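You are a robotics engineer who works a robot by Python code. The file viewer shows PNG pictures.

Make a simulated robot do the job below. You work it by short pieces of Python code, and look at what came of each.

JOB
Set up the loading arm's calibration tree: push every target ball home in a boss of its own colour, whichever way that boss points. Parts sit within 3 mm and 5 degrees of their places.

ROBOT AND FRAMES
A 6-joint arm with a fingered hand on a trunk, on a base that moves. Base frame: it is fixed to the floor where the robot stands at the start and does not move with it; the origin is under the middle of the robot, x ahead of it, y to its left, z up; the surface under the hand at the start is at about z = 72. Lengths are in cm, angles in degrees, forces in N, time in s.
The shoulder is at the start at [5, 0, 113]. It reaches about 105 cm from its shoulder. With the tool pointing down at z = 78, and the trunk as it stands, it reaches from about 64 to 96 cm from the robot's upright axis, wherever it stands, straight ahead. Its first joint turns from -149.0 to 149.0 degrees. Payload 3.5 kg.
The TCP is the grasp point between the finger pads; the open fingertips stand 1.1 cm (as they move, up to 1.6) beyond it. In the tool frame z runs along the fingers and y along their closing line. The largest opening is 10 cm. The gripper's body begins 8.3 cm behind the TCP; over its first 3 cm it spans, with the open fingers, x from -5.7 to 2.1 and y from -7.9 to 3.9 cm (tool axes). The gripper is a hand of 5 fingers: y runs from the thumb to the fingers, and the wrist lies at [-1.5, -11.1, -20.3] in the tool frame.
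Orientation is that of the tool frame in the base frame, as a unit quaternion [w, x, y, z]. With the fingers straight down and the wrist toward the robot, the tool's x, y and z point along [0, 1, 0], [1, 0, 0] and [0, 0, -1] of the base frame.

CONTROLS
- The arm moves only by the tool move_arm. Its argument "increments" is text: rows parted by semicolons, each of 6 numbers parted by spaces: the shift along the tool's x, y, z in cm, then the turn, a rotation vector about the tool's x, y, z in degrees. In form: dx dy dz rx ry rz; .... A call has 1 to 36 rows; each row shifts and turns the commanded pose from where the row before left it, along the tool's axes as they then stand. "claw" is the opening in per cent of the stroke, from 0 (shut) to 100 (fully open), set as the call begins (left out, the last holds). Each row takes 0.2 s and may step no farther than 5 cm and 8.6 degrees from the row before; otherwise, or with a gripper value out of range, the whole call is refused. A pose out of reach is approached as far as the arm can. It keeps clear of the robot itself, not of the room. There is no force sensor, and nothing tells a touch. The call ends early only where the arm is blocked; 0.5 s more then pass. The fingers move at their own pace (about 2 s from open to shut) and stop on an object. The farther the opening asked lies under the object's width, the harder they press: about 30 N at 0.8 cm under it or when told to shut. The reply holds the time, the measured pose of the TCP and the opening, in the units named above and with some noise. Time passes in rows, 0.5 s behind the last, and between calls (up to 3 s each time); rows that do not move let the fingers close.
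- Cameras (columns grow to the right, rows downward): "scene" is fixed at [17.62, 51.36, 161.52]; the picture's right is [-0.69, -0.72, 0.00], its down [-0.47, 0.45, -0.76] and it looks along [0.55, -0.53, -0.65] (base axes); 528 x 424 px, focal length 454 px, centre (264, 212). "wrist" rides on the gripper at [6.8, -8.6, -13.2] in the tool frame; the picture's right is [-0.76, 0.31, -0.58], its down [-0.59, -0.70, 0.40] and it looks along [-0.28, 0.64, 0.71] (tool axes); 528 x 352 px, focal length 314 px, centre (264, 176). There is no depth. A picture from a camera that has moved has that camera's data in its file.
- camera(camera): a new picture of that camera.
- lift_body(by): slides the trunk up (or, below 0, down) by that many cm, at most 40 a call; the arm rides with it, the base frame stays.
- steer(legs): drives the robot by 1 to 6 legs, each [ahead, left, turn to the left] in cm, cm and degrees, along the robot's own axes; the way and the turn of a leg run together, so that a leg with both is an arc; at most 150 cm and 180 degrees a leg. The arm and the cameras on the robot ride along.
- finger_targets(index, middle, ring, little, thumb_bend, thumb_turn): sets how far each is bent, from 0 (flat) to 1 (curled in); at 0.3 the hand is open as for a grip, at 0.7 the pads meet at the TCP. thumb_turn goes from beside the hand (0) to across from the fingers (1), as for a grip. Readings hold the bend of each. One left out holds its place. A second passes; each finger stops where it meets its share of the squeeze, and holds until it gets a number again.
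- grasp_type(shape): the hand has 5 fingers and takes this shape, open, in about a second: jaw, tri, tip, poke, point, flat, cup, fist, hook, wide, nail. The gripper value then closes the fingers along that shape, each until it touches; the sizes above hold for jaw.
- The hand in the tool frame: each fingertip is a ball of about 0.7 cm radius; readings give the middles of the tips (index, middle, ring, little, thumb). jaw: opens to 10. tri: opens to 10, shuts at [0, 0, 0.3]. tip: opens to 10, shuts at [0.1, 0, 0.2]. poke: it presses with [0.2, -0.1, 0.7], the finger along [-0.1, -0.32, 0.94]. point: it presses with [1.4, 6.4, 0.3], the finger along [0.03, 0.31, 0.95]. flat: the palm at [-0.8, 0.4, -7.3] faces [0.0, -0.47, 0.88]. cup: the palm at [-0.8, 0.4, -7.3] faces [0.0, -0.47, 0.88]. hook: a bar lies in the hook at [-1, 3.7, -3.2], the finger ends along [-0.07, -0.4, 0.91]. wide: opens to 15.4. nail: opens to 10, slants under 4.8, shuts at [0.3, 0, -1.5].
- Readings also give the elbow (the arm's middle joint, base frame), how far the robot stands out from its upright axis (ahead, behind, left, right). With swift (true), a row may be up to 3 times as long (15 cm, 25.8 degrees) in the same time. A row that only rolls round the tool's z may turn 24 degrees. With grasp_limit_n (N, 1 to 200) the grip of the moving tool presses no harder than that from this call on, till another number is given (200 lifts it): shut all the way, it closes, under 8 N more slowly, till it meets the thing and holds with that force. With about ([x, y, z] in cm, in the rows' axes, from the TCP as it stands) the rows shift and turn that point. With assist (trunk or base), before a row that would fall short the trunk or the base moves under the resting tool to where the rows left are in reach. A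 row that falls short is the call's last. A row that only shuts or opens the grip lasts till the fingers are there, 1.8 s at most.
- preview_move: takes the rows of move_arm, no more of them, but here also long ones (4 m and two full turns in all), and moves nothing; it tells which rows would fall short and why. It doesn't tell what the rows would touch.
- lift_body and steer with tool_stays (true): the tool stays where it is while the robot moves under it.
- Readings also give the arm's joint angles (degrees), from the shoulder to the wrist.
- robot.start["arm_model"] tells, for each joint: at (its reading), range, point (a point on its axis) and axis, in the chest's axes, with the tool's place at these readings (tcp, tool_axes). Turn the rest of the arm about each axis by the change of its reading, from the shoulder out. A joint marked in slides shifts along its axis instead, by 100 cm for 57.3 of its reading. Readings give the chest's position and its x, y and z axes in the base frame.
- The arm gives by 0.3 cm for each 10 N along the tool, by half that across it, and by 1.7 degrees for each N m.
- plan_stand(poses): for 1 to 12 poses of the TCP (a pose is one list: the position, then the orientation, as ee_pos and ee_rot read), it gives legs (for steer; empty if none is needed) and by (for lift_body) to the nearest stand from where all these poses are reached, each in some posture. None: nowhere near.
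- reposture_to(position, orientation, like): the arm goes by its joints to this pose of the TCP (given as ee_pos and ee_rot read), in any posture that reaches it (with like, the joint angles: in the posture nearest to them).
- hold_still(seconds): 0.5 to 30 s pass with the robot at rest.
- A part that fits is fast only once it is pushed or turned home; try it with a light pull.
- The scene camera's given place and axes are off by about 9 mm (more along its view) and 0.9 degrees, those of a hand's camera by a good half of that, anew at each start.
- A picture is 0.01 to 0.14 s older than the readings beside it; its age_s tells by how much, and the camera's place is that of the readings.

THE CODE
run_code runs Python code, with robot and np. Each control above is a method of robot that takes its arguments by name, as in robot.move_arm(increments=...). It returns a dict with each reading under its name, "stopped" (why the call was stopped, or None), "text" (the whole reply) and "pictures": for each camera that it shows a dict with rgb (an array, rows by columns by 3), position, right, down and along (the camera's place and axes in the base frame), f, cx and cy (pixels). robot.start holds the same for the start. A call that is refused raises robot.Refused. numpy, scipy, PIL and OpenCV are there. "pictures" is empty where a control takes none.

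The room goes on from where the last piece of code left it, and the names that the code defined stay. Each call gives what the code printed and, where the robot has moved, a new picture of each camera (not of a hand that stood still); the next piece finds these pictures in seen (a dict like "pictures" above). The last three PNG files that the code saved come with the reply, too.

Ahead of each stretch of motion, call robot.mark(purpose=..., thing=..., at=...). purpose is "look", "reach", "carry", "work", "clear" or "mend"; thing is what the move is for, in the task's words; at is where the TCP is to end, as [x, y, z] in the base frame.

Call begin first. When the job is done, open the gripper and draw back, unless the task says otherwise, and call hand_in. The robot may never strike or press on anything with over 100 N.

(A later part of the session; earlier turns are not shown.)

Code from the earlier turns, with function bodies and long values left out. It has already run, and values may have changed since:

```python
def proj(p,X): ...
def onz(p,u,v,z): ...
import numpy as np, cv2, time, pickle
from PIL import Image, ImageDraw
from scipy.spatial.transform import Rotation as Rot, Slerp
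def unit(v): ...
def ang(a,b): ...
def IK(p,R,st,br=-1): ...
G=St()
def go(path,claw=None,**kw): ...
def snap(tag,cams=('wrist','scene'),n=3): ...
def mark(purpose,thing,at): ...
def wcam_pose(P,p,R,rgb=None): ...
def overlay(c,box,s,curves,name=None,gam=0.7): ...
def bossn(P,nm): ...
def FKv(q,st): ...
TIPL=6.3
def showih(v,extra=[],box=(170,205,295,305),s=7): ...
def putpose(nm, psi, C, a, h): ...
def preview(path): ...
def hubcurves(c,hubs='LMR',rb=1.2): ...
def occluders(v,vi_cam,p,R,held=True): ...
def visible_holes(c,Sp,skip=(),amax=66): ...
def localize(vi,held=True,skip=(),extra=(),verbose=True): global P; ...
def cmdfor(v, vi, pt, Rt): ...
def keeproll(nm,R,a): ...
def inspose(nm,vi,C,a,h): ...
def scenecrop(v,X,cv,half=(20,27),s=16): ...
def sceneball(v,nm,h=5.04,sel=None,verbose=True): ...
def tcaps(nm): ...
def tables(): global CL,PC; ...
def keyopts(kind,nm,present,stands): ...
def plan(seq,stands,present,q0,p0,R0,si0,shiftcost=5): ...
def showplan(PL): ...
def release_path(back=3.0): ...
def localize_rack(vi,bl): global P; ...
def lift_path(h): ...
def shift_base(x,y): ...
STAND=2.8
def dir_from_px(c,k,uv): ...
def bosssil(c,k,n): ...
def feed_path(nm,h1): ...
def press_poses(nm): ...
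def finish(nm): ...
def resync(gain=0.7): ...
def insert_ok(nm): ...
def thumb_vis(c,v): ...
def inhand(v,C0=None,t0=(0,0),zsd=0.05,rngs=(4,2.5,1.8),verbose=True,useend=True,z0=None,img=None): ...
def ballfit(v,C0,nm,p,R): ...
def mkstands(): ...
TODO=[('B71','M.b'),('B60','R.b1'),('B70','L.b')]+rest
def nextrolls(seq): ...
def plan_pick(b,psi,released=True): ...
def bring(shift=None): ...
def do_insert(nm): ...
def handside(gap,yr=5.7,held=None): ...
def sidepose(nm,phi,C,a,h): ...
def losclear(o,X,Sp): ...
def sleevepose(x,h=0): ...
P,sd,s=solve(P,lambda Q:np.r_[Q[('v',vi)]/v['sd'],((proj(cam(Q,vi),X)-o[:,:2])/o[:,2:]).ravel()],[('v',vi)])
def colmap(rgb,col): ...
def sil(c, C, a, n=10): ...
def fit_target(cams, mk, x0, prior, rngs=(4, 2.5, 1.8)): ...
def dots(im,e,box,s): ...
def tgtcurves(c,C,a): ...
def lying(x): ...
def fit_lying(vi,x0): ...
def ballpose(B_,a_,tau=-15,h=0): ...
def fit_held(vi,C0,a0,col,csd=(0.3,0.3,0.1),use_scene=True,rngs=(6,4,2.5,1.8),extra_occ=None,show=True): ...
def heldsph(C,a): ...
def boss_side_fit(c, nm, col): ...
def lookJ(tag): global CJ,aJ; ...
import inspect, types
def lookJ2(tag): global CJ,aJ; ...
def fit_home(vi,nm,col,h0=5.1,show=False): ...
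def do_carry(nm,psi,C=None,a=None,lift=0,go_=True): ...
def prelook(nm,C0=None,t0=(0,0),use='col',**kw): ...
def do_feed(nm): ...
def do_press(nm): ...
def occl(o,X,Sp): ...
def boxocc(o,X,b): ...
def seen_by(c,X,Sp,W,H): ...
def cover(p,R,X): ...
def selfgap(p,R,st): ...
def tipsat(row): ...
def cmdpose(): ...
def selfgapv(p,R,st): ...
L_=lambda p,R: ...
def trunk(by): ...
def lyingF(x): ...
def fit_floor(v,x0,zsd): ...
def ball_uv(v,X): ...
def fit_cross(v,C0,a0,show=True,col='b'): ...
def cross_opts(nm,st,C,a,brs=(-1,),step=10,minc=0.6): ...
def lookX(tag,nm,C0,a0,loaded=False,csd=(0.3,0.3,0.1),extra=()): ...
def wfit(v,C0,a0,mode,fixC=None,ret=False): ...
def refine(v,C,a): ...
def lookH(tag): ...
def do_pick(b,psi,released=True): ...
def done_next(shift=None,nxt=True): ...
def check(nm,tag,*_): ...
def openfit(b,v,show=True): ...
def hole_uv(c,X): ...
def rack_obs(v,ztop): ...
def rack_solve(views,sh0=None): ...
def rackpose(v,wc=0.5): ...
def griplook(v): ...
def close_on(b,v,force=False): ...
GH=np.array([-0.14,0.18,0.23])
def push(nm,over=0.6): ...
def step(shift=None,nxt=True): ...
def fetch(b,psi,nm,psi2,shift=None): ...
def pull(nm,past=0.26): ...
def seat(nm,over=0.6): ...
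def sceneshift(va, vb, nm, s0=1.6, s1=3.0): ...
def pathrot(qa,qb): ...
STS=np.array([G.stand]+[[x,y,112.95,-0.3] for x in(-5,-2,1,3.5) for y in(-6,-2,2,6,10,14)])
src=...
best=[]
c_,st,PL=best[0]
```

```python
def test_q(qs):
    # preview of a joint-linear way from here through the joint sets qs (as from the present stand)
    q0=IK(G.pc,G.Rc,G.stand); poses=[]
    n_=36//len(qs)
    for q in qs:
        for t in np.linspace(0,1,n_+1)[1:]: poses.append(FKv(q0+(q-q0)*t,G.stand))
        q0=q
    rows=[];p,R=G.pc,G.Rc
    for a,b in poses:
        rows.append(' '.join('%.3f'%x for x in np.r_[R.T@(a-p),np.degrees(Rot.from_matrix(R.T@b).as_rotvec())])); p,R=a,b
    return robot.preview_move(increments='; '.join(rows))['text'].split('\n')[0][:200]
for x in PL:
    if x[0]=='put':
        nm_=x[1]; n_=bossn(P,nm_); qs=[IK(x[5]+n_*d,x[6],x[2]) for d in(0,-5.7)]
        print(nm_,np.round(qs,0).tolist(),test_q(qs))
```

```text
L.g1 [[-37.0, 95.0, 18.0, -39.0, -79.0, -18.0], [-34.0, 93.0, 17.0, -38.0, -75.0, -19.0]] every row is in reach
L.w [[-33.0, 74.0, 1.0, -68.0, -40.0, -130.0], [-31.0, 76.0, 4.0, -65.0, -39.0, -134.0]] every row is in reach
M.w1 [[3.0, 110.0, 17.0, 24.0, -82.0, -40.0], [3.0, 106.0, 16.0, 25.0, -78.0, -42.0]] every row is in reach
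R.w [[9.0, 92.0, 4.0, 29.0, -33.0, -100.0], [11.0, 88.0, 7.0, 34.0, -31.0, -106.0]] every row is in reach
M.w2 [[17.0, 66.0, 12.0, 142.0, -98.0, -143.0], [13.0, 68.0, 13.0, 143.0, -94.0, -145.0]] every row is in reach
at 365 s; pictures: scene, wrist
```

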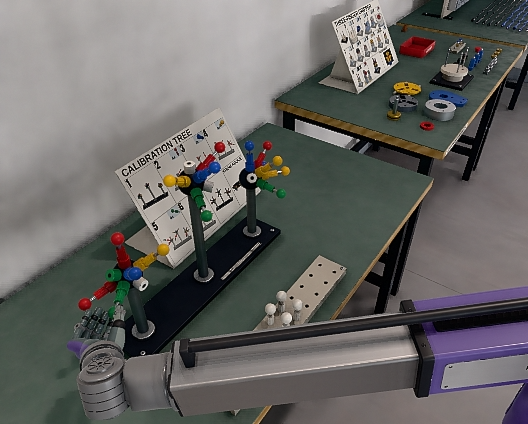

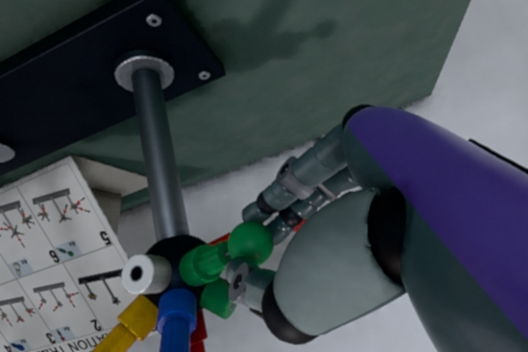

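```python
b,nm=TODO[0]; v=do_pick(b,-40)
if griplook(v):
    z0=0.5*(0.22+v['ih'][0][2])
    mark('carry','green target ball to a green boss of the left hub',putpose(nm,-70,GH,np.array([0,0,1.]),STAND)[0])
    go(lift_path(12)); v=shift_base(1.2,4.0)
    pc_,Rc_=cmdpose(); print('cmd',pc_-G.pc,np.degrees(Rot.from_matrix(Rc_@G.Rc.T).as_rotvec())); G.pc,G.Rc=pc_,Rc_
    C,a=inhand(v,img=colmap(v['wrist']['rgb'],'g'),z0=z0); showih(v,s=6).save('c.png')
    ps=nextrolls([(None,nm)]+TODO[1:5]); print([int(x) for x in ps])
    assert ang(a,[0,0,1])<5 and np.linalg.norm(C-GH)<0.4
    v=do_carry(nm,ps[0],C,a); prelook(nm,z0=z0)
```

```text
transit len 26 (direct 25) rot 98 (direct 98) clear [1.9 2.6 3.  3.1 3.5 4.1 5.3 6.4 7.7 6.4 4.6 3.3 2.7 2. ] min 1.7 margin [ 95.   40.6   2.7 100.6  46.2 126.4] bend max -44
pick B00 q [-31.7  75.7   3.1  17.  -41.5 -28.1] clear at rack 4.31
rows 1 t 366.5 pos [75.52 34.88 93.26] err(tool) [-0.15  0.01 -0.13] rot [ 0.11 -0.11 -0.1 ] gap 3.81 q [-49.5  82.7  17.3 -63.3 -66.4 -46.8]  
rows 18 t 370.6 pos [56.06 22.16 79.61] err(tool) [ 0.01 -0.07 -0.13] rot [0.04 0.11 0.07] gap 3.87 q [-31.7  76.    3.   17.  -41.8 -28. ]  
ball in open hand [0.01 0.31 0.26] med 0.06 n 29 bias -0.74 by readings [-0.04  0.28  0.25]
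rows 2 t 371.7 pos [56.17 22.15 79.39] err(tool) [-0.13 -0.12  0.07] rot [0.15 0.07 0.07] gap 2.03 q [-31.8  76.    3.   16.9 -41.7 -27.8]  
tips [[0.59, 1.67, 0.41], [-1.1, 1.59, 0.43], [0.02, -1.71, 0.26]]
in hand C [-0.05  0.08  0.19] tilt deg [-0.31  0.49] tip [-0.08  0.14  6.49] bias -0.04 med 0.12 n 27/36
ball by rack [-0.06  0.12  0.19] holes 0
grip ok
rows 7 t 373.4 pos [56.22 22.42 91.56] err(tool) [ 0.    0.12 -0.1 ] rot [ 0.11 -0.04  0.07] gap 1.74 q [-31.9  89.    2.2  13.7 -54.3 -23. ]  
ride clearance 10.7
None t 375.0 chest [  1.11   4.26 112.73  -0.21] odo [1.18, 3.64, -0.1] pos [56.19 40.72 91.62] q [-31.7  89.1   2.1  13.9 -54.3 -23.3]
predicted [56.13 40.91 91.46] rot diff [ 0.15  0.07 -0.15]
cam-derived vs cmd [-0.06 -0.02 -0.06] [ 0.05  0.2  -0.03] | read vs cmd [ 0.06 -0.09  0.11] [ 0.15  0.07 -0.07]
cmd [ 0.02  0.   -0.02] [0.04 0.05 0.03]
in hand C [0.01 0.06 0.2 ] tilt deg [0.32 1.  ] tip [0.04 0.17 6.5 ] bias -0.14 med 0.19 n 28/38
[-70, -50, 140, -50, -30, -45, -50, -45, -50]
transit len 28 (direct 27) rot 54 (direct 53) clear [12.8 12.2 11.   9.7  8.6  8.   6.9  5.1  3.6  3.   3.4  4.7  4.3  3.3] min 3.0 margin [110.6  41.4   2.  124.8  35.8 148.6] bend max -54
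q at standoff [-34.7  94.9  17.5 -39.1 -78.  -19.3] home [-32.2  92.9  16.6 -38.7 -74.9 -20. ]
rows 12 t 377.8 pos [ 81.14  38.43 101.74] err(tool) [-0.08  0.14 -0.03] rot [-0.27  0.2   0.01] gap 1.56 q [-34.7  95.2  17.4 -38.8 -77.9 -19.3]  
   L.g1 res [-0.03 -0.01] rms 2.9 con 83 ang 23 
   true-cmd (tool) [-0.05  0.06  0.  ] [-0.11  0.06  0.02] holes 1
in hand C [0.01 0.   0.21] tilt deg [1.1  2.02] tip [0.13 0.22 6.5 ] bias 0.51 med 0.30 n 26/35
in hand C [ 0.01 -0.03  0.2 ] tilt deg [0.32 2.18] tip [0.04 0.21 6.5 ] bias 0.17 med 0.14 n 26/38
   tips [[0.63, 1.64, 0.38], [-1.11, 1.53, 0.39], [0.09, -1.72, 0.27]] tip-hole (tool) [-0.06  0.06 -2.8 ] axis off 1.3
at 378 s; pictures: scene, wrist, c.png, a.png
```

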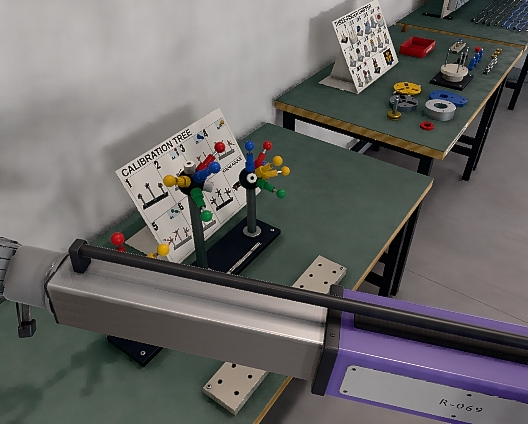

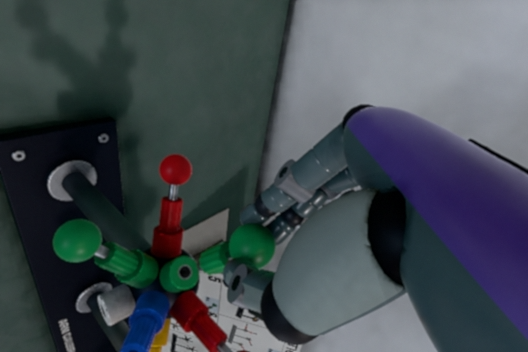

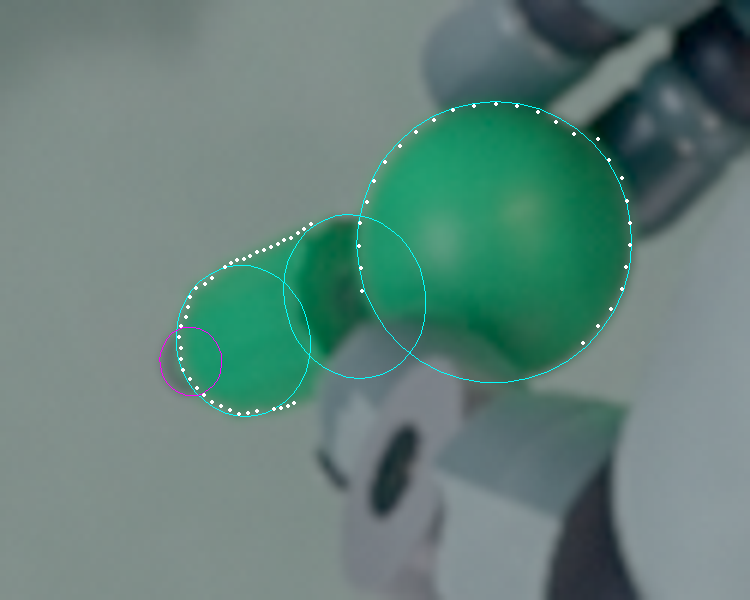

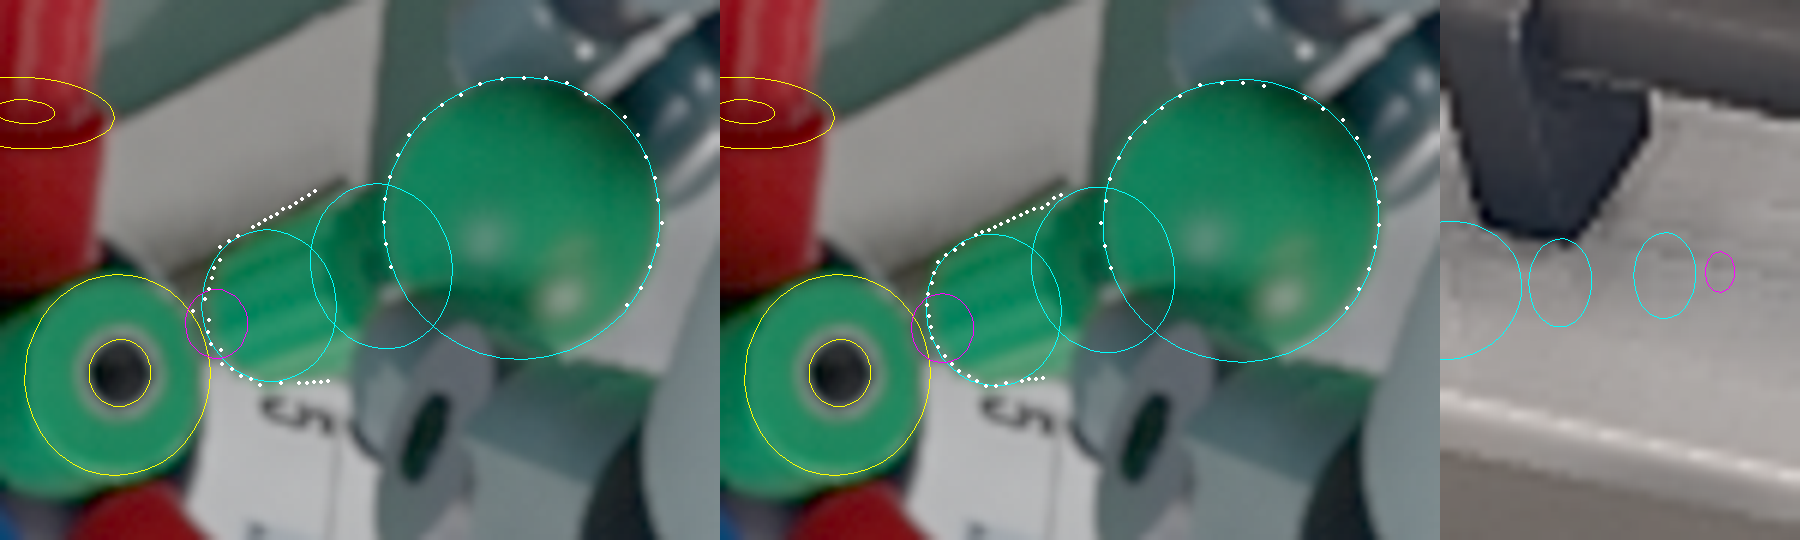

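```python
step()
```

```text
rows 6 t 380.3 pos [81.63 35.85 99.79] err(tool) [-0.21  0.07 -0.11] rot [-0.31 -0.13  0.09] gap 1.62 q [-33.1  93.7  17.  -39.4 -76.9 -19.7]  
   feed give(tool) [-0.03 -0.06 -0.05] holes 0 | ball over face 5.79 side -0.06 (med 0.16 n 25) in hand [-0.   -0.    0.21] tips [[0.61, 1.47, 0.35], [-1.11, 1.53, 0.39], [0.09, -1.72, 0.27]]
ENTERED 5.79
rows 4 t 381.5 pos [81.49 35.31 99.04] err(tool) [ 0.15  0.01 -0.52] rot [-0.49 -0.37 -0.05] gap 1.68 q [-32.7  93.3  16.8 -39.2 -76.1 -19.9]  
   push give(tool) [ 0.11 -0.09 -0.44] holes 0 | ball over face 4.95 side 0.09 (med 0.13 n 26) in hand [-0.04  0.1   0.16] tips [[0.56, 1.63, 0.39], [-1.11, 1.53, 0.39], [0.09, -1.72, 0.27]]
rows 2 t 382.4 pos [81.54 35.36 99.27] err(tool) [-0.01  0.    0.14] rot [ 0.15 -0.01  0.15] gap 1.56 q [-32.9  93.4  16.9 -39.3 -76.8 -19.5]  
   pull give(tool) [ 0.07 -0.08  0.2 ] holes 0 | ball over face 5.03 side 0.07 (med 0.22 n 28) in hand [-0.01  0.11  0.28] tips [[0.74, 1.6, 0.36], [-1.11, 1.53, 0.39], [0.09, -1.72, 0.27]]
HOME L.g1 height 5.03 (pushed 4.95) drew back 0.84
cmd drift [ 0.   -0.03  0.06] 0.01
B41 L.w [-50, 140, -50, -30, -45, -50, -45, -50]
transit len 50 (direct 42) rot 57 (direct 57) clear [1.9 2.4 3.  4.7 4.2 2.9 3.6 5.  5.2 6.2 6.1 6.9 4.7 2.3] min 1.7 margin [112.3  36.8   2.3 124.5  36.1  91.1] bend max -68
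pick B41 q [ 10.2  76.3   4.5  37.9 -67.5 -82.8] clear at rack 0.97
rows 1 t 384.2 pos [81.53 35.47 99.33] err(tool) [0.04 0.04 0.03] rot [0.06 0.03 0.18] gap 3.37 q [-32.9  93.5  16.9 -39.4 -76.8 -19.5]  
rows 17 t 388.7 pos [63.68  4.71 79.44] err(tool) [-0.02 -0.18  0.04] rot [0.25 0.05 0.1 ] gap 3.37 q [ 10.1  76.5   4.4  37.7 -67.5 -82.3]  
ball in open hand [-0.08  0.31  0.2 ] med 0.15 n 30 bias 0.82 by readings [-0.08  0.35  0.17]
rows 2 t 389.6 pos [63.72  4.87 79.46] err(tool) [ 0.06 -0.14  0.07] rot [0.25 0.05 0.1 ] gap 1.83 q [ 10.   76.6   4.4  37.7 -67.5 -82.2]  
tips [[0.58, 1.56, 0.37], [-1.08, 1.58, 0.44], [0.0, -1.82, 0.32]]
in hand C [-0.07  0.07  0.19] tilt deg [-0.8   1.69] tip [-0.15  0.26  6.48] bias 1.07 med 0.15 n 28/26
ball by rack [-0.01  0.2   0.2 ] holes 8
grip ok
transit len 23 (direct 22) rot 173 (direct 173) clear [ 1.8  2.7  3.5  4.6  6.   7.9  9.9 11.  10.2 10.   7.5  5.1  4.   3.3] min 1.8 margin [113.9  33.9   1.2  88.6  43.7  40.5] bend max -44
q at standoff [ -31.7   72.5    1.4  -74.9  -43.5 -132.4] home [ -29.9   74.3    3.8  -73.   -42.3 -135.6]
rows 28 t 395.6 pos [69.23 24.96 92.02] err(tool) [0.03 0.03 0.1 ] rot [-0.4   0.04 -0.04] gap 1.82 q [ -31.9   72.9    1.4  -74.1  -43.9 -133.2]  
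   L.w res [0.03 0.  ] rms 4.8 con 174 ang 24 
   true-cmd (tool) [ 0.03 -0.01  0.05] [-0.14  0.02  0.  ] holes 1
in hand C [-0.1   0.15  0.2 ] tilt deg [ 0.63 -0.13] tip [-0.03  0.14  6.5 ] bias 0.82 med 0.11 n 26/36
   tips [[0.58, 1.56, 0.37], [-1.08, 1.46, 0.4], [0.02, -1.7, 0.21]] tip-hole (tool) [ 0.15 -0.03 -2.78] axis off 0.6
at 396 s; pictures: scene, wrist, b.png, c.png, a.png
```

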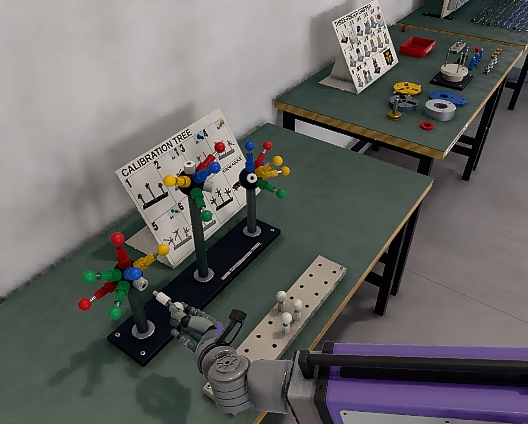

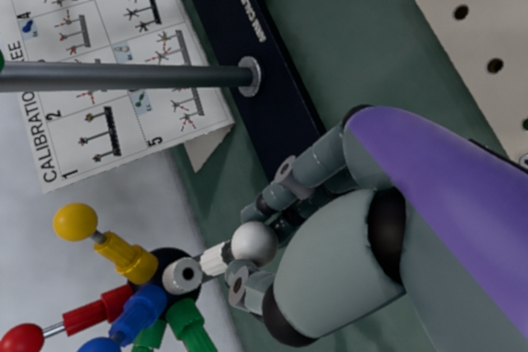

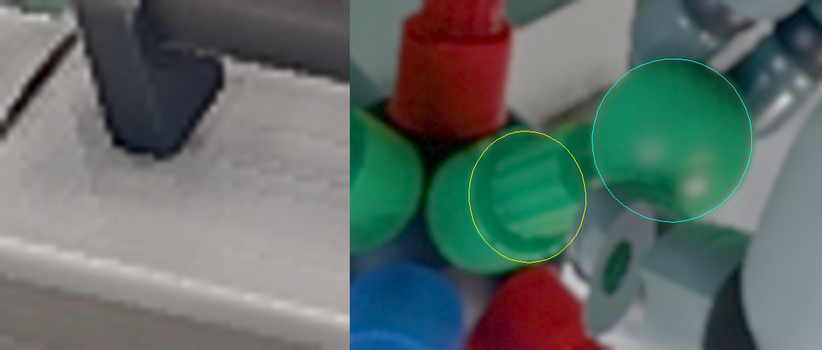

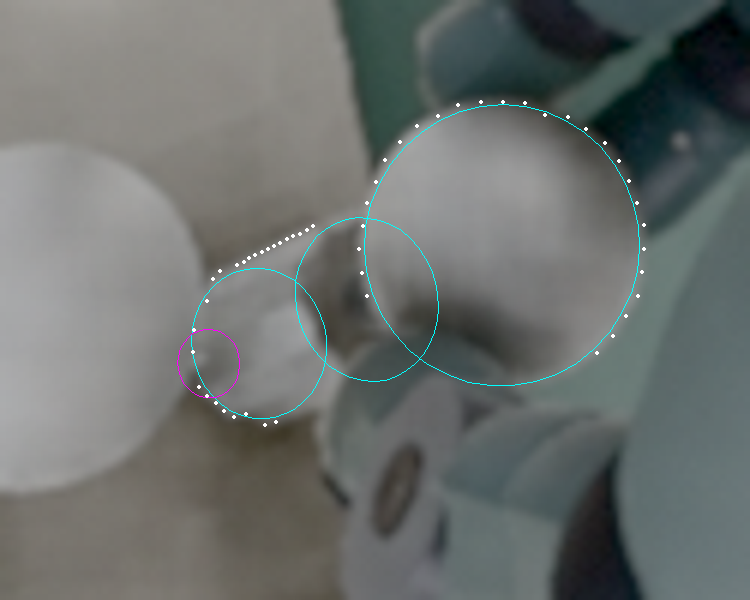

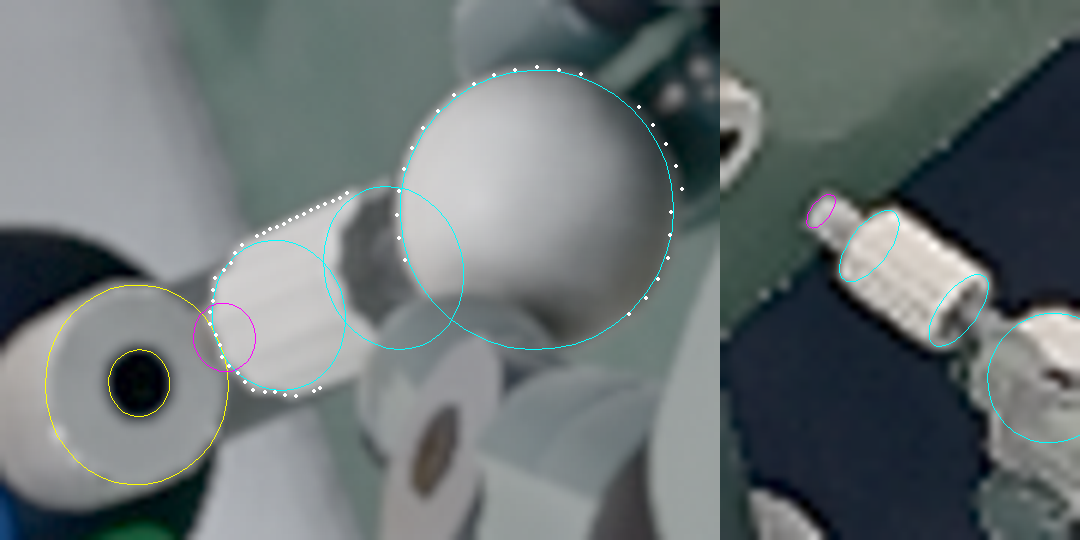

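```python
step()
```

```text
rows 6 t 397.3 pos [72.24 25.62 92.28] err(tool) [ 0.01 -0.08 -0.14] rot [-0.06  0.09  0.12] gap 1.59 q [ -30.5   74.1    3.   -72.8  -42.6 -135.7]  
   feed give(tool) [-0.09 -0.07 -0.05] holes 0 | ball over face 4.67 side -0.03 (med 0.61 n 15) in hand [-0.02  0.2   1.32] tips [[0.6, 1.52, 0.38], [-1.14, 1.44, 0.35], [-0.09, -1.84, 0.35]]
FEED DOUBT 4.67
at 397 s; pictures: scene, wrist, a.png
```

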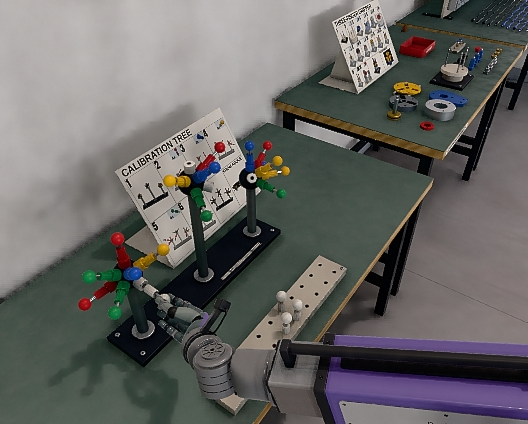

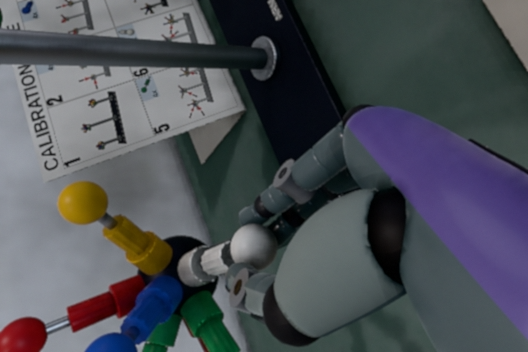

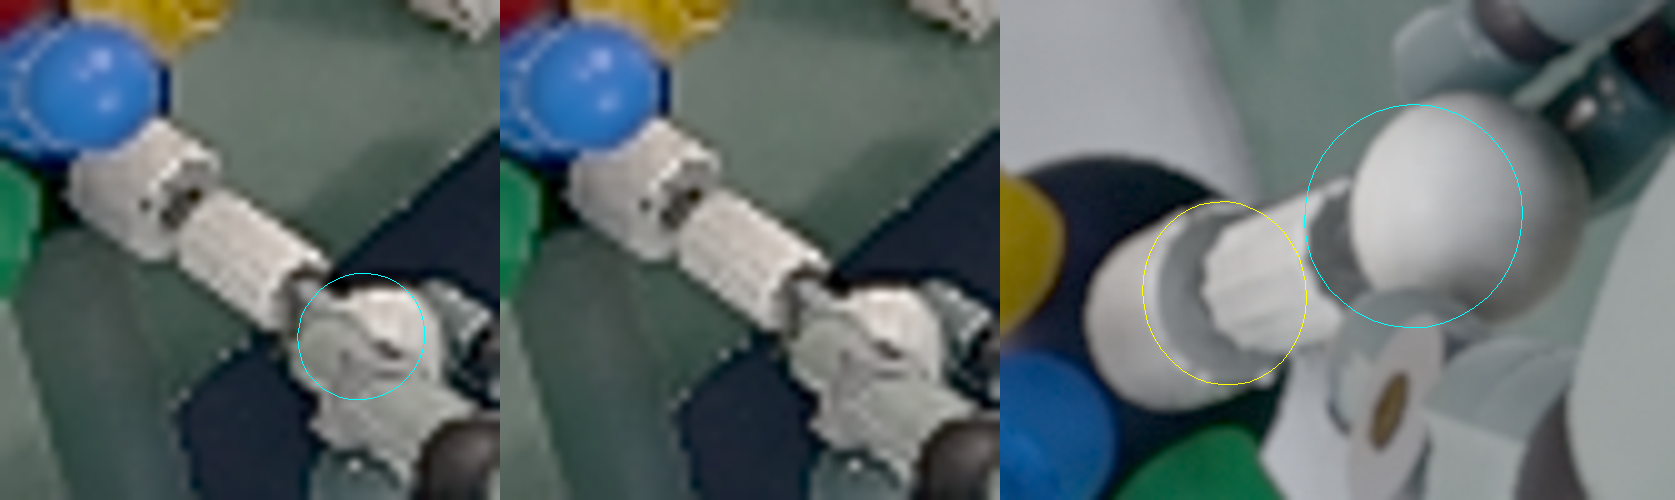

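```python
src=inspect.getsource(ballfit).replace("hs=np.arange(4.4,7,0.05);","hs=np.arange(4.4,7,0.05); zz=F[2]+n[2]*hs; hs=hs[(zz>-0.75)&(zz<0.6)];"); ballfit_src=src; exec(src)
G.views.pop(); v,h=check('L.w','feed')
if 5.5<h<6.0 and G.last['med']<0.4:
    if seat('L.w'): done_next()
```

```text
feed give(tool) [-0.09 -0.07 -0.05] holes 0 | ball over face 5.65 side -0.22 (med 0.12 n 27) in hand [-0.18  0.08  0.35] tips [[0.6, 1.52, 0.38], [-1.14, 1.44, 0.35], [-0.09, -1.84, 0.35]]
rows 5 t 398.7 pos [73.27 25.8  92.32] err(tool) [-0.03 -0.03 -0.3 ] rot [-0.15  0.29 -0.11] gap 1.63 q [ -30.1   74.4    3.5  -72.5  -42.4 -136.3]  
   push give(tool) [-0.05 -0.03 -0.26] holes 0 | ball over face 5.08 side -0.03 (med 0.21 n 27) in hand [-0.08  0.16 -0.08] tips [[0.55, 1.62, 0.37], [-1.07, 1.55, 0.26], [-0.05, -1.61, 0.23]]
rows 2 t 399.6 pos [73.24 25.75 92.29] err(tool) [-0.    0.02  0.32] rot [-0.03  0.14 -0.07] gap 1.61 q [ -30.1   74.4    3.4  -72.6  -42.4 -136.2]  
   pull give(tool) [-0.05 -0.02  0.26] holes 0 | ball over face 5.10 side -0.01 (med 0.14 n 28) in hand [-0.06  0.17  0.03] tips [[0.55, 1.62, 0.37], [-1.09, 1.55, 0.37], [-0.05, -1.61, 0.23]]
HOME L.w height 5.10 (pushed 5.08) drew back 0.66
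cmd drift [0.03 0.01 0.04] 0.01
B40 M.w1 [-50, -30, -45, -50, -45, -50]
transit len 26 (direct 26) rot 174 (direct 174) clear [1.8 2.6 3.2 4.6 6.7 7.9 8.6 9.1 9.  7.2 5.2 3.6 2.7 2. ] min 1.7 margin [115.3  35.    2.6  90.2  43.9  37.8] bend max -43
pick B40 q [ 11.9  75.3   2.3  38.3 -67.7 -84.9] clear at rack 0.97
rows 1 t 401.0 pos [72.99 25.8  92.42] err(tool) [ 0.   -0.14  0.07] rot [-0.11  0.19  0.  ] gap 3.83 q [ -30.2   74.4    3.3  -72.5  -42.4 -136.2]  
rows 28 t 407.1 pos [59.52  4.15 79.5 ] err(tool) [-0.06  0.1  -0.02] rot [-0.08  0.14 -0.15] gap 3.82 q [ 11.9  75.4   2.2  38.3 -67.9 -84.8]  
ball in open hand [-0.04  0.23  0.18] med 0.32 n 28 bias 0.34 by readings [-0.04  0.25  0.16]
rows 2 t 408.5 pos [59.49  4.09 79.51] err(tool) [-0.07  0.    0.04] rot [-0.08  0.14 -0.15] gap 2.36 q [ 11.8  75.6   2.2  38.2 -68.  -84.7]  
tips [[0.57, 1.88, 0.29], [-1.15, 1.68, 0.3], [-0.07, -1.5, 0.25]]
in hand C [-0.05  0.33  0.26] tilt deg [ 0.15 -1.51] tip [-0.03  0.16  6.56] bias 0.80 med 0.20 n 27/37
ball by rack [-0.02  0.18  0.27] holes 7
grip ok
transit len 51 (direct 46) rot 27 (direct 20) clear [1.8 2.9 4.5 6.1 7.7 6.8 5.2 3.9 3.  3.1 3.1 3.4 3.6 3.3] min 1.8 margin [134.4  27.5   3.2 125.8  32.1  89.3] bend max -70
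q at standoff [  4.3 109.2  16.9  25.3 -81.9 -42.2] home [  4.3 105.8  16.   25.5 -78.9 -43.6]
rows 18 t 413.3 pos [ 86.63   6.82 118.13] err(tool) [-0.08  0.12  0.01] rot [ 0.05  0.1  -0.01] gap 2.3 q [  4.2 109.4  16.9  25.3 -82.1 -42. ]  
   M.w1 res [0.   0.01] rms 10.9 con 244 ang 24 
   true-cmd (tool) [-0.02  0.03  0.  ] [ 0.02  0.04 -0.01] holes 1
in hand C [-0.08  0.27  0.23] tilt deg [ 0.02 -0.65] tip [-0.08  0.2   6.53] bias 0.67 med 0.28 n 27/29
   tips [[0.53, 1.79, 0.34], [-1.15, 1.68, 0.3], [-0.07, -1.5, 0.25]] tip-hole (tool) [ 0.04  0.04 -2.79] axis off 0.7
at 413 s; pictures: scene, wrist, b.png, c.png, a.png
```

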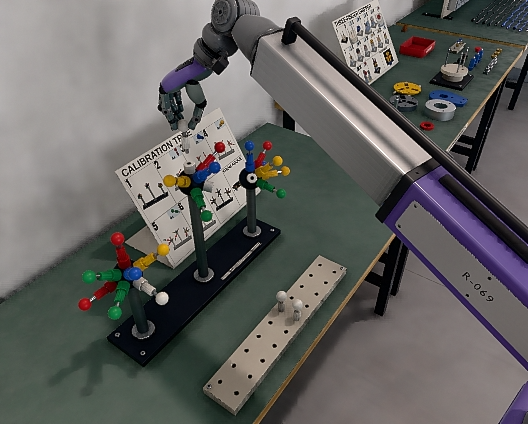

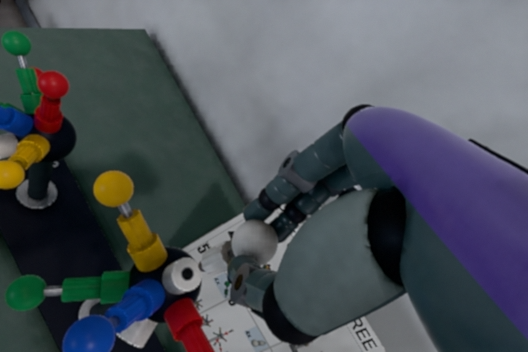

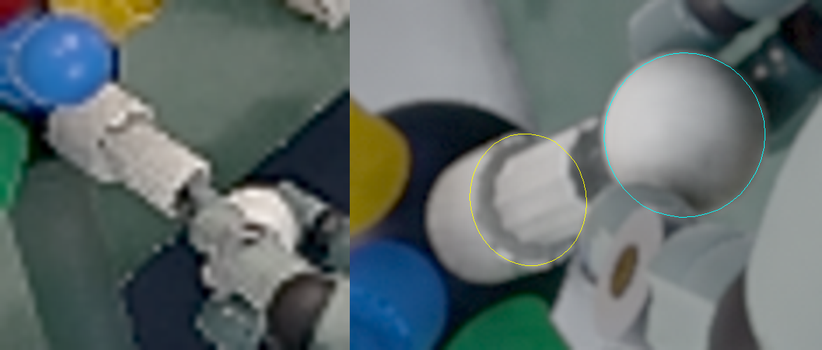

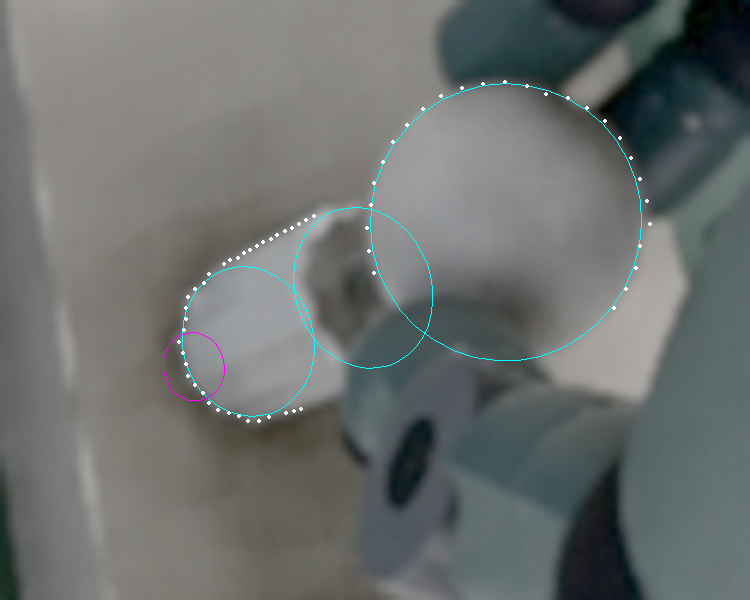

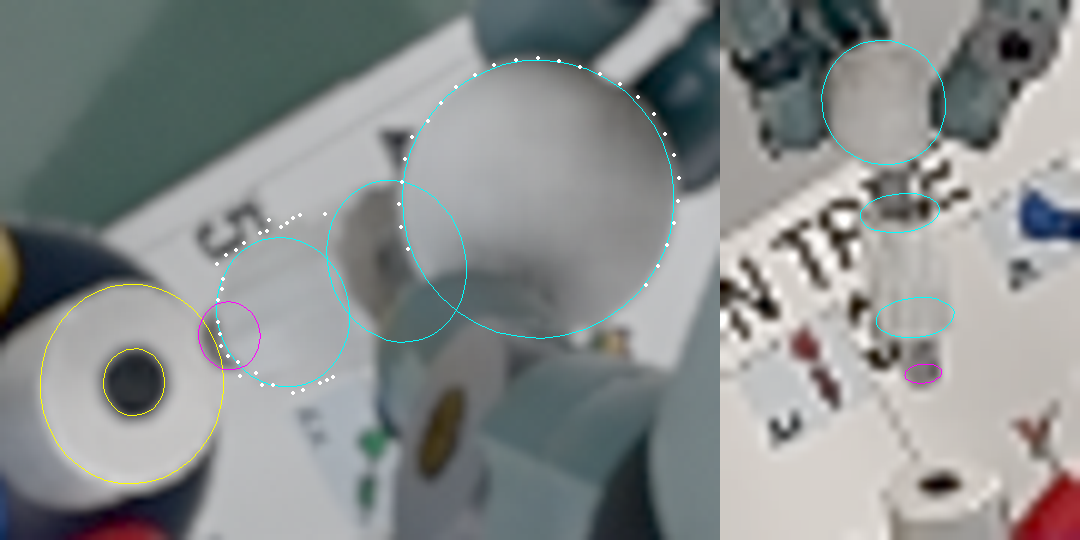

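```python
C,a=G.ih; G.ih=(C,unit(np.array([-0.06,0.18,6.53])-C)); step()
```

```text
rows 6 t 414.9 pos [ 86.44   6.73 114.84] err(tool) [ 0.01  0.03 -0.05] rot [ 0.07 -0.02 -0.01] gap 2.3 q [  4.4 107.   16.   26.  -79.2 -43.5]  
   feed give(tool) [0.05 0.01 0.06] holes 0 | ball over face 5.66 side 0.03 (med 0.26 n 27) in hand [-0.1   0.28  0.26] tips [[0.53, 1.79, 0.34], [-1.15, 1.68, 0.3], [-0.07, -1.5, 0.25]]
ENTERED 5.66
rows 4 t 416.2 pos [ 86.43   6.7  114.03] err(tool) [-0.01  0.01 -0.5 ] rot [-0.34 -0.08 -0.16] gap 1.73 q [  4.4 106.5  15.8  26.3 -78.5 -43.9]  
   push give(tool) [ 0.11 -0.07 -0.44] holes 0 | ball over face 4.98 side -0.07 (med 0.18 n 26) in hand [-0.25  0.3   0.18] tips [[0.51, 1.76, 0.44], [-1.19, 1.74, 0.27], [-0.31, -1.36, 0.17]]
rows 2 t 417.0 pos [ 86.45   6.81 114.21] err(tool) [0.06 0.09 0.16] rot [ 0.01  0.14 -0.26] gap 1.65 q [  4.4 106.7  15.9  26.1 -79.  -43.8]  
   pull give(tool) [0.09 0.04 0.21] holes 0 | ball over face 5.06 side 0.03 (med 0.41 n 24) in hand [-0.15  0.24  0.29] tips [[0.53, 1.7, 0.38], [-1.19, 1.68, 0.37], [-0.21, -1.45, 0.15]]
HOME M.w1 height 5.06 (pushed 4.98) drew back 0.84
cmd drift [-0.01  0.05 -0.04] 0.05
B51 R.w [-45, -50, -45, -50]
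transit len 48 (direct 42) rot 20 (direct 15) clear [1.8 2.6 2.7 3.6 3.8 3.  3.  3.7 5.6 7.  8.7 9.6 5.9 2.5] min 1.7 margin [132.6  28.    4.4 126.9  33.5  91.8] bend max -69
pick B51 q [ 14.4  76.5   5.   37.7 -67.2 -82. ] clear at rack 0.99
rows 1 t 418.4 pos [ 86.44   6.77 114.44] err(tool) [ 0.    0.05 -0.1 ] rot [-0.03  0.03 -0.01] gap 3.66 q [  4.4 106.7  15.9  26.  -78.9 -43.6]  
rows 17 t 423.0 pos [64.65  0.36 79.4 ] err(tool) [-0.08  0.04  0.08] rot [-0.11  0.03 -0.15] gap 3.49 q [ 14.3  76.7   5.   37.9 -67.3 -81.9]  
ball in open hand [0.07 0.11 0.18] med 0.12 n 28 bias 0.82 by readings [0.09 0.14 0.18]
rows 2 t 423.9 pos [64.6   0.36 79.35] err(tool) [-0.16  0.1   0.19] rot [-0.11  0.03 -0.15] gap 1.95 q [ 14.4  76.8   4.9  37.9 -67.4 -81.9]  
tips [[0.58, 1.69, 0.36], [-1.06, 1.6, 0.45], [-0.04, -1.79, 0.32]]
in hand C [-0.04  0.04  0.23] tilt deg [-0.24  2.08] tip [-0.07  0.27  6.52] bias 1.01 med 0.19 n 25/28
ball by rack [0.02 0.23 0.24] holes 9
grip ok
transit len 26 (direct 26) rot 56 (direct 56) clear [1.8 2.8 4.4 6.5 8.7 9.7 9.2 8.5 7.8 7.3 6.5 5.4 4.3 3.4] min 1.8 margin [132.6  41.5   5.  127.   45.2  74. ] bend max -27
q at standoff [ 11.4  89.2   4.3  36.  -26.5 -99.7] home [  12.8   86.7    6.4   41.6  -25.4 -106. ]
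rows 14 t 427.2 pos [ 80.77  -7.21 100.95] err(tool) [ 0.06  0.07 -0.01] rot [-0.19  0.02 -0.31] gap 1.81 q [ 11.3  89.6   4.3  36.  -26.9 -99.7]  
   M.w2 res [ 0.   -0.03] rms 5.3 con 192 ang 23 
   R.w res [-0.02  0.06] rms 4.8 con 283 ang 24 
   true-cmd (tool) [-0.02  0.11  0.06] [-0.08  0.05 -0.1 ] holes 2
in hand C [-0.15  0.18  0.22] tilt deg [-0.23 -0.58] tip [-0.18  0.11  6.52] bias 0.66 med 0.17 n 23/25
   tips [[0.44, 1.6, 0.36], [-1.22, 1.6, 0.26], [-0.05, -1.59, 0.21]] tip-hole (tool) [-0.04  0.06 -2.76] axis off 0.5
at 427 s; pictures: scene, wrist, b.png, c.png, a.png
```

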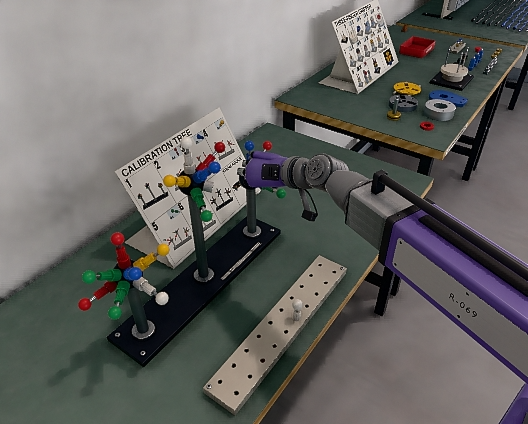

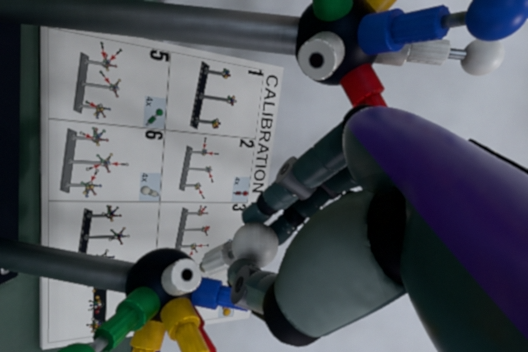

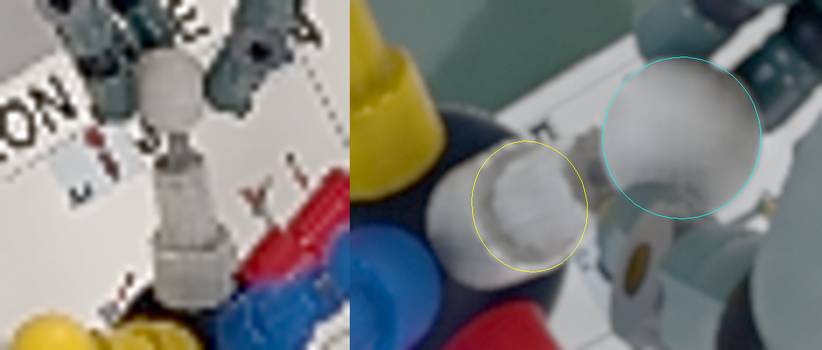

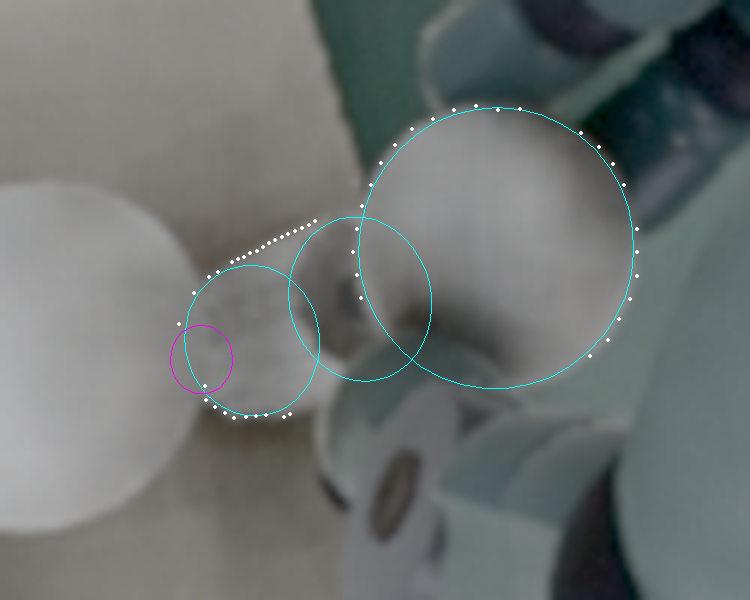

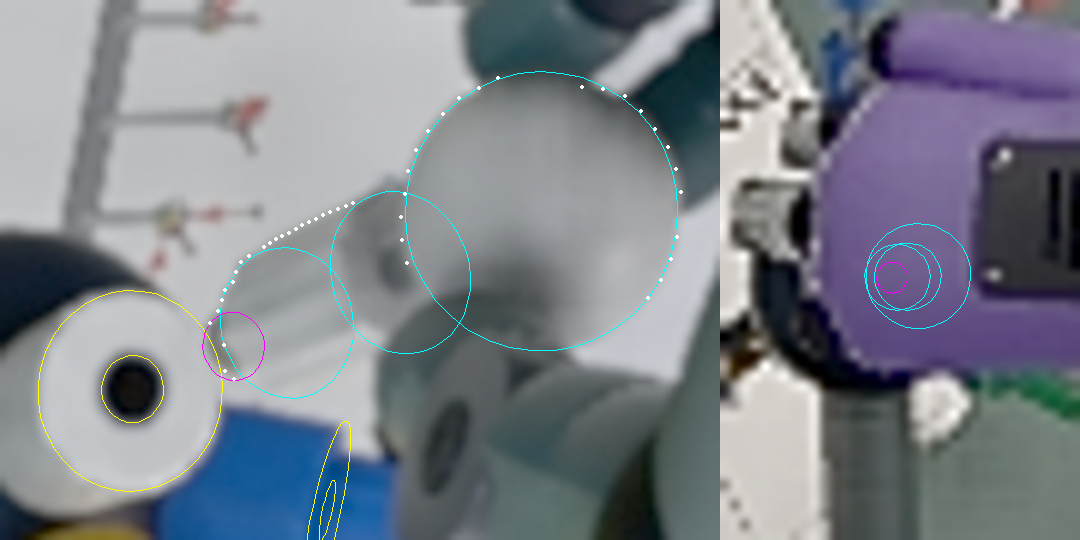

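```python
v=G.views[G.vpre]; w_=snap('pre2 R.w',cams=('wrist',),n=8); G.views.pop()
def stretch(img,box,lo,hi,s,curves):
    g=img.astype(float).mean(-1); g=np.clip((g-lo)/(hi-lo),0,1)*255; c=wcam_pose(P,np.zeros(3),np.eye(3),np.repeat(g[...,None],3,-1))
    return np.array(overlay(c,box,s,curves,gam=1.0))
c=wcam_pose(P,np.zeros(3),np.eye(3),None); box=(190,232,245,284); g=w_['wrist']['rgb'][240:282,200:230].astype(float).mean(-1); lo,hi=np.percentile(g,[3,97]); print(lo,hi)
Image.fromarray(np.concatenate([stretch(w_['wrist']['rgb'],box,lo,hi+5,14,[]),stretch(w_['wrist']['rgb'],box,lo,hi+5,14,tgtcurves(c,*G.ih))],1)).save('a.png')
```

```text
41.03541666666667 157.61208333333335
at 427 s; pictures: a.png
```

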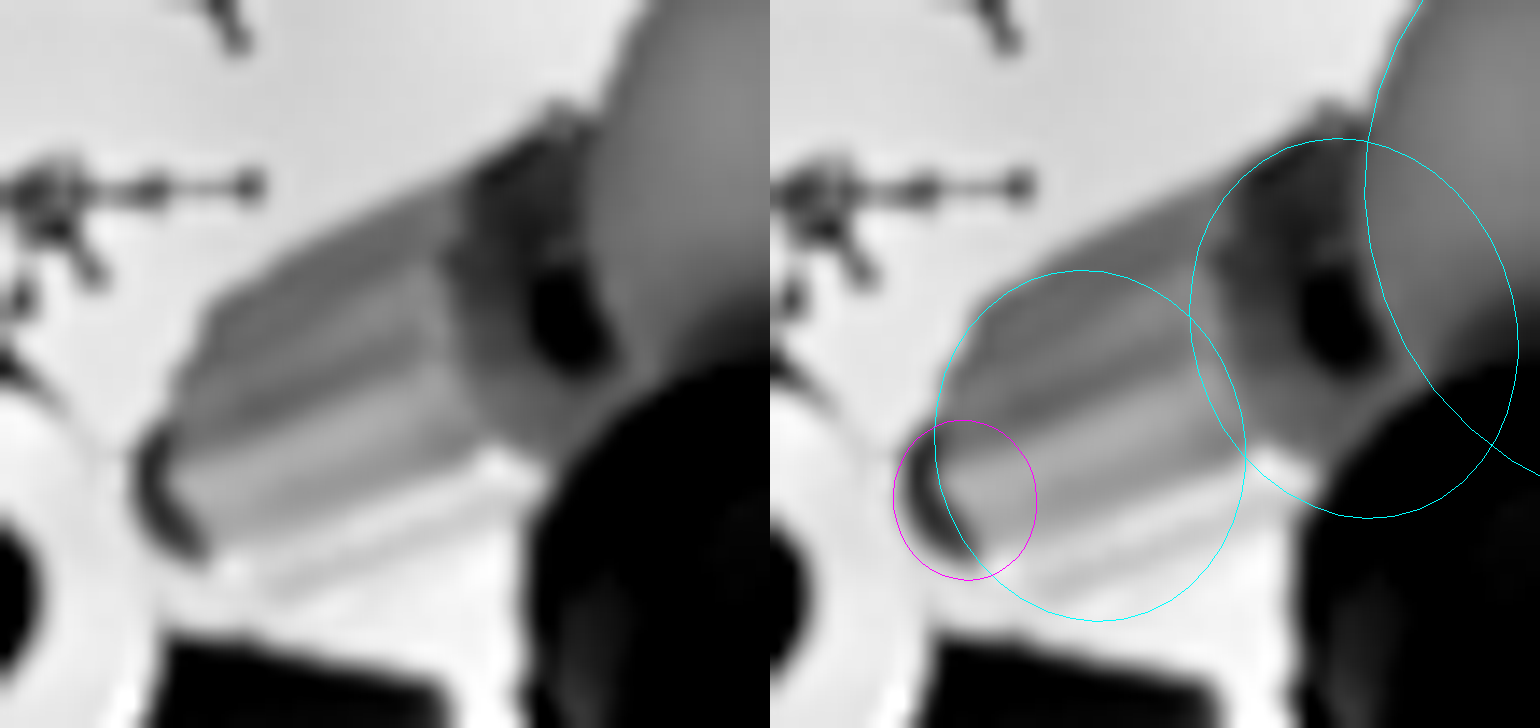

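```python
C,a=G.ih; T=C+a*TIPL; u=proj(c,T)+np.array([0.1,-0.6]); T2=onz(c,*u,T[2]); print(T,T2); G.ih=(C,unit(T2-C)); step()
```

```text
[-0.18  0.11  6.52] [-0.16  0.15  6.52]
rows 6 t 428.7 pos [83.03 -8.89 99.12] err(tool) [-0.09  0.11  0.04] rot [-0.04 -0.06 -0.31] gap 1.81 q [  12.5   87.7    5.7   40.2  -26.2 -104.4]  
   feed give(tool) [-0.09 -0.02  0.02] holes 0 | ball over face 5.77 side -0.09 (med 0.25 n 22) in hand [-0.14  0.14  0.18] tips [[0.44, 1.6, 0.36], [-1.22, 1.6, 0.26], [-0.05, -1.59, 0.21]]
ENTERED 5.77
rows 5 t 430.2 pos [83.6  -9.23 98.44] err(tool) [ 0.09  0.13 -0.33] rot [-0.04 -0.06 -0.31] gap 1.57 q [  12.7   87.1    6.2   41.4  -25.9 -105.8]  
   push give(tool) [ 0.07  0.   -0.28] holes 0 | ball over face 4.87 side -0.05 (med 0.30 n 24) in hand [-0.26  0.14  0.08] tips [[0.59, 1.54, 0.4], [-1.25, 1.47, 0.39], [-0.13, -1.69, 0.32]]
rows 2 t 431.2 pos [83.26 -9.23 98.85] err(tool) [-0.11 -0.03  0.05] rot [-0.04 -0.06 -0.31] gap 1.4 q [  12.7   87.5    5.9   40.8  -26.1 -105.1]  
   pull give(tool) [-0.07 -0.12 -0.05] holes 0 | ball over face 6.08 side -0.02 (med 0.52 n 23) in hand [-0.1   0.29 -0.53] tips [[0.59, 1.54, 0.4], [-1.06, 1.42, 0.38], [0.03, -1.89, 0.27]]
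NOT SURE R.w height 6.08 (pushed 4.87) drew back 0.84
at 431 s; pictures: scene, wrist, a.png, b.png
```

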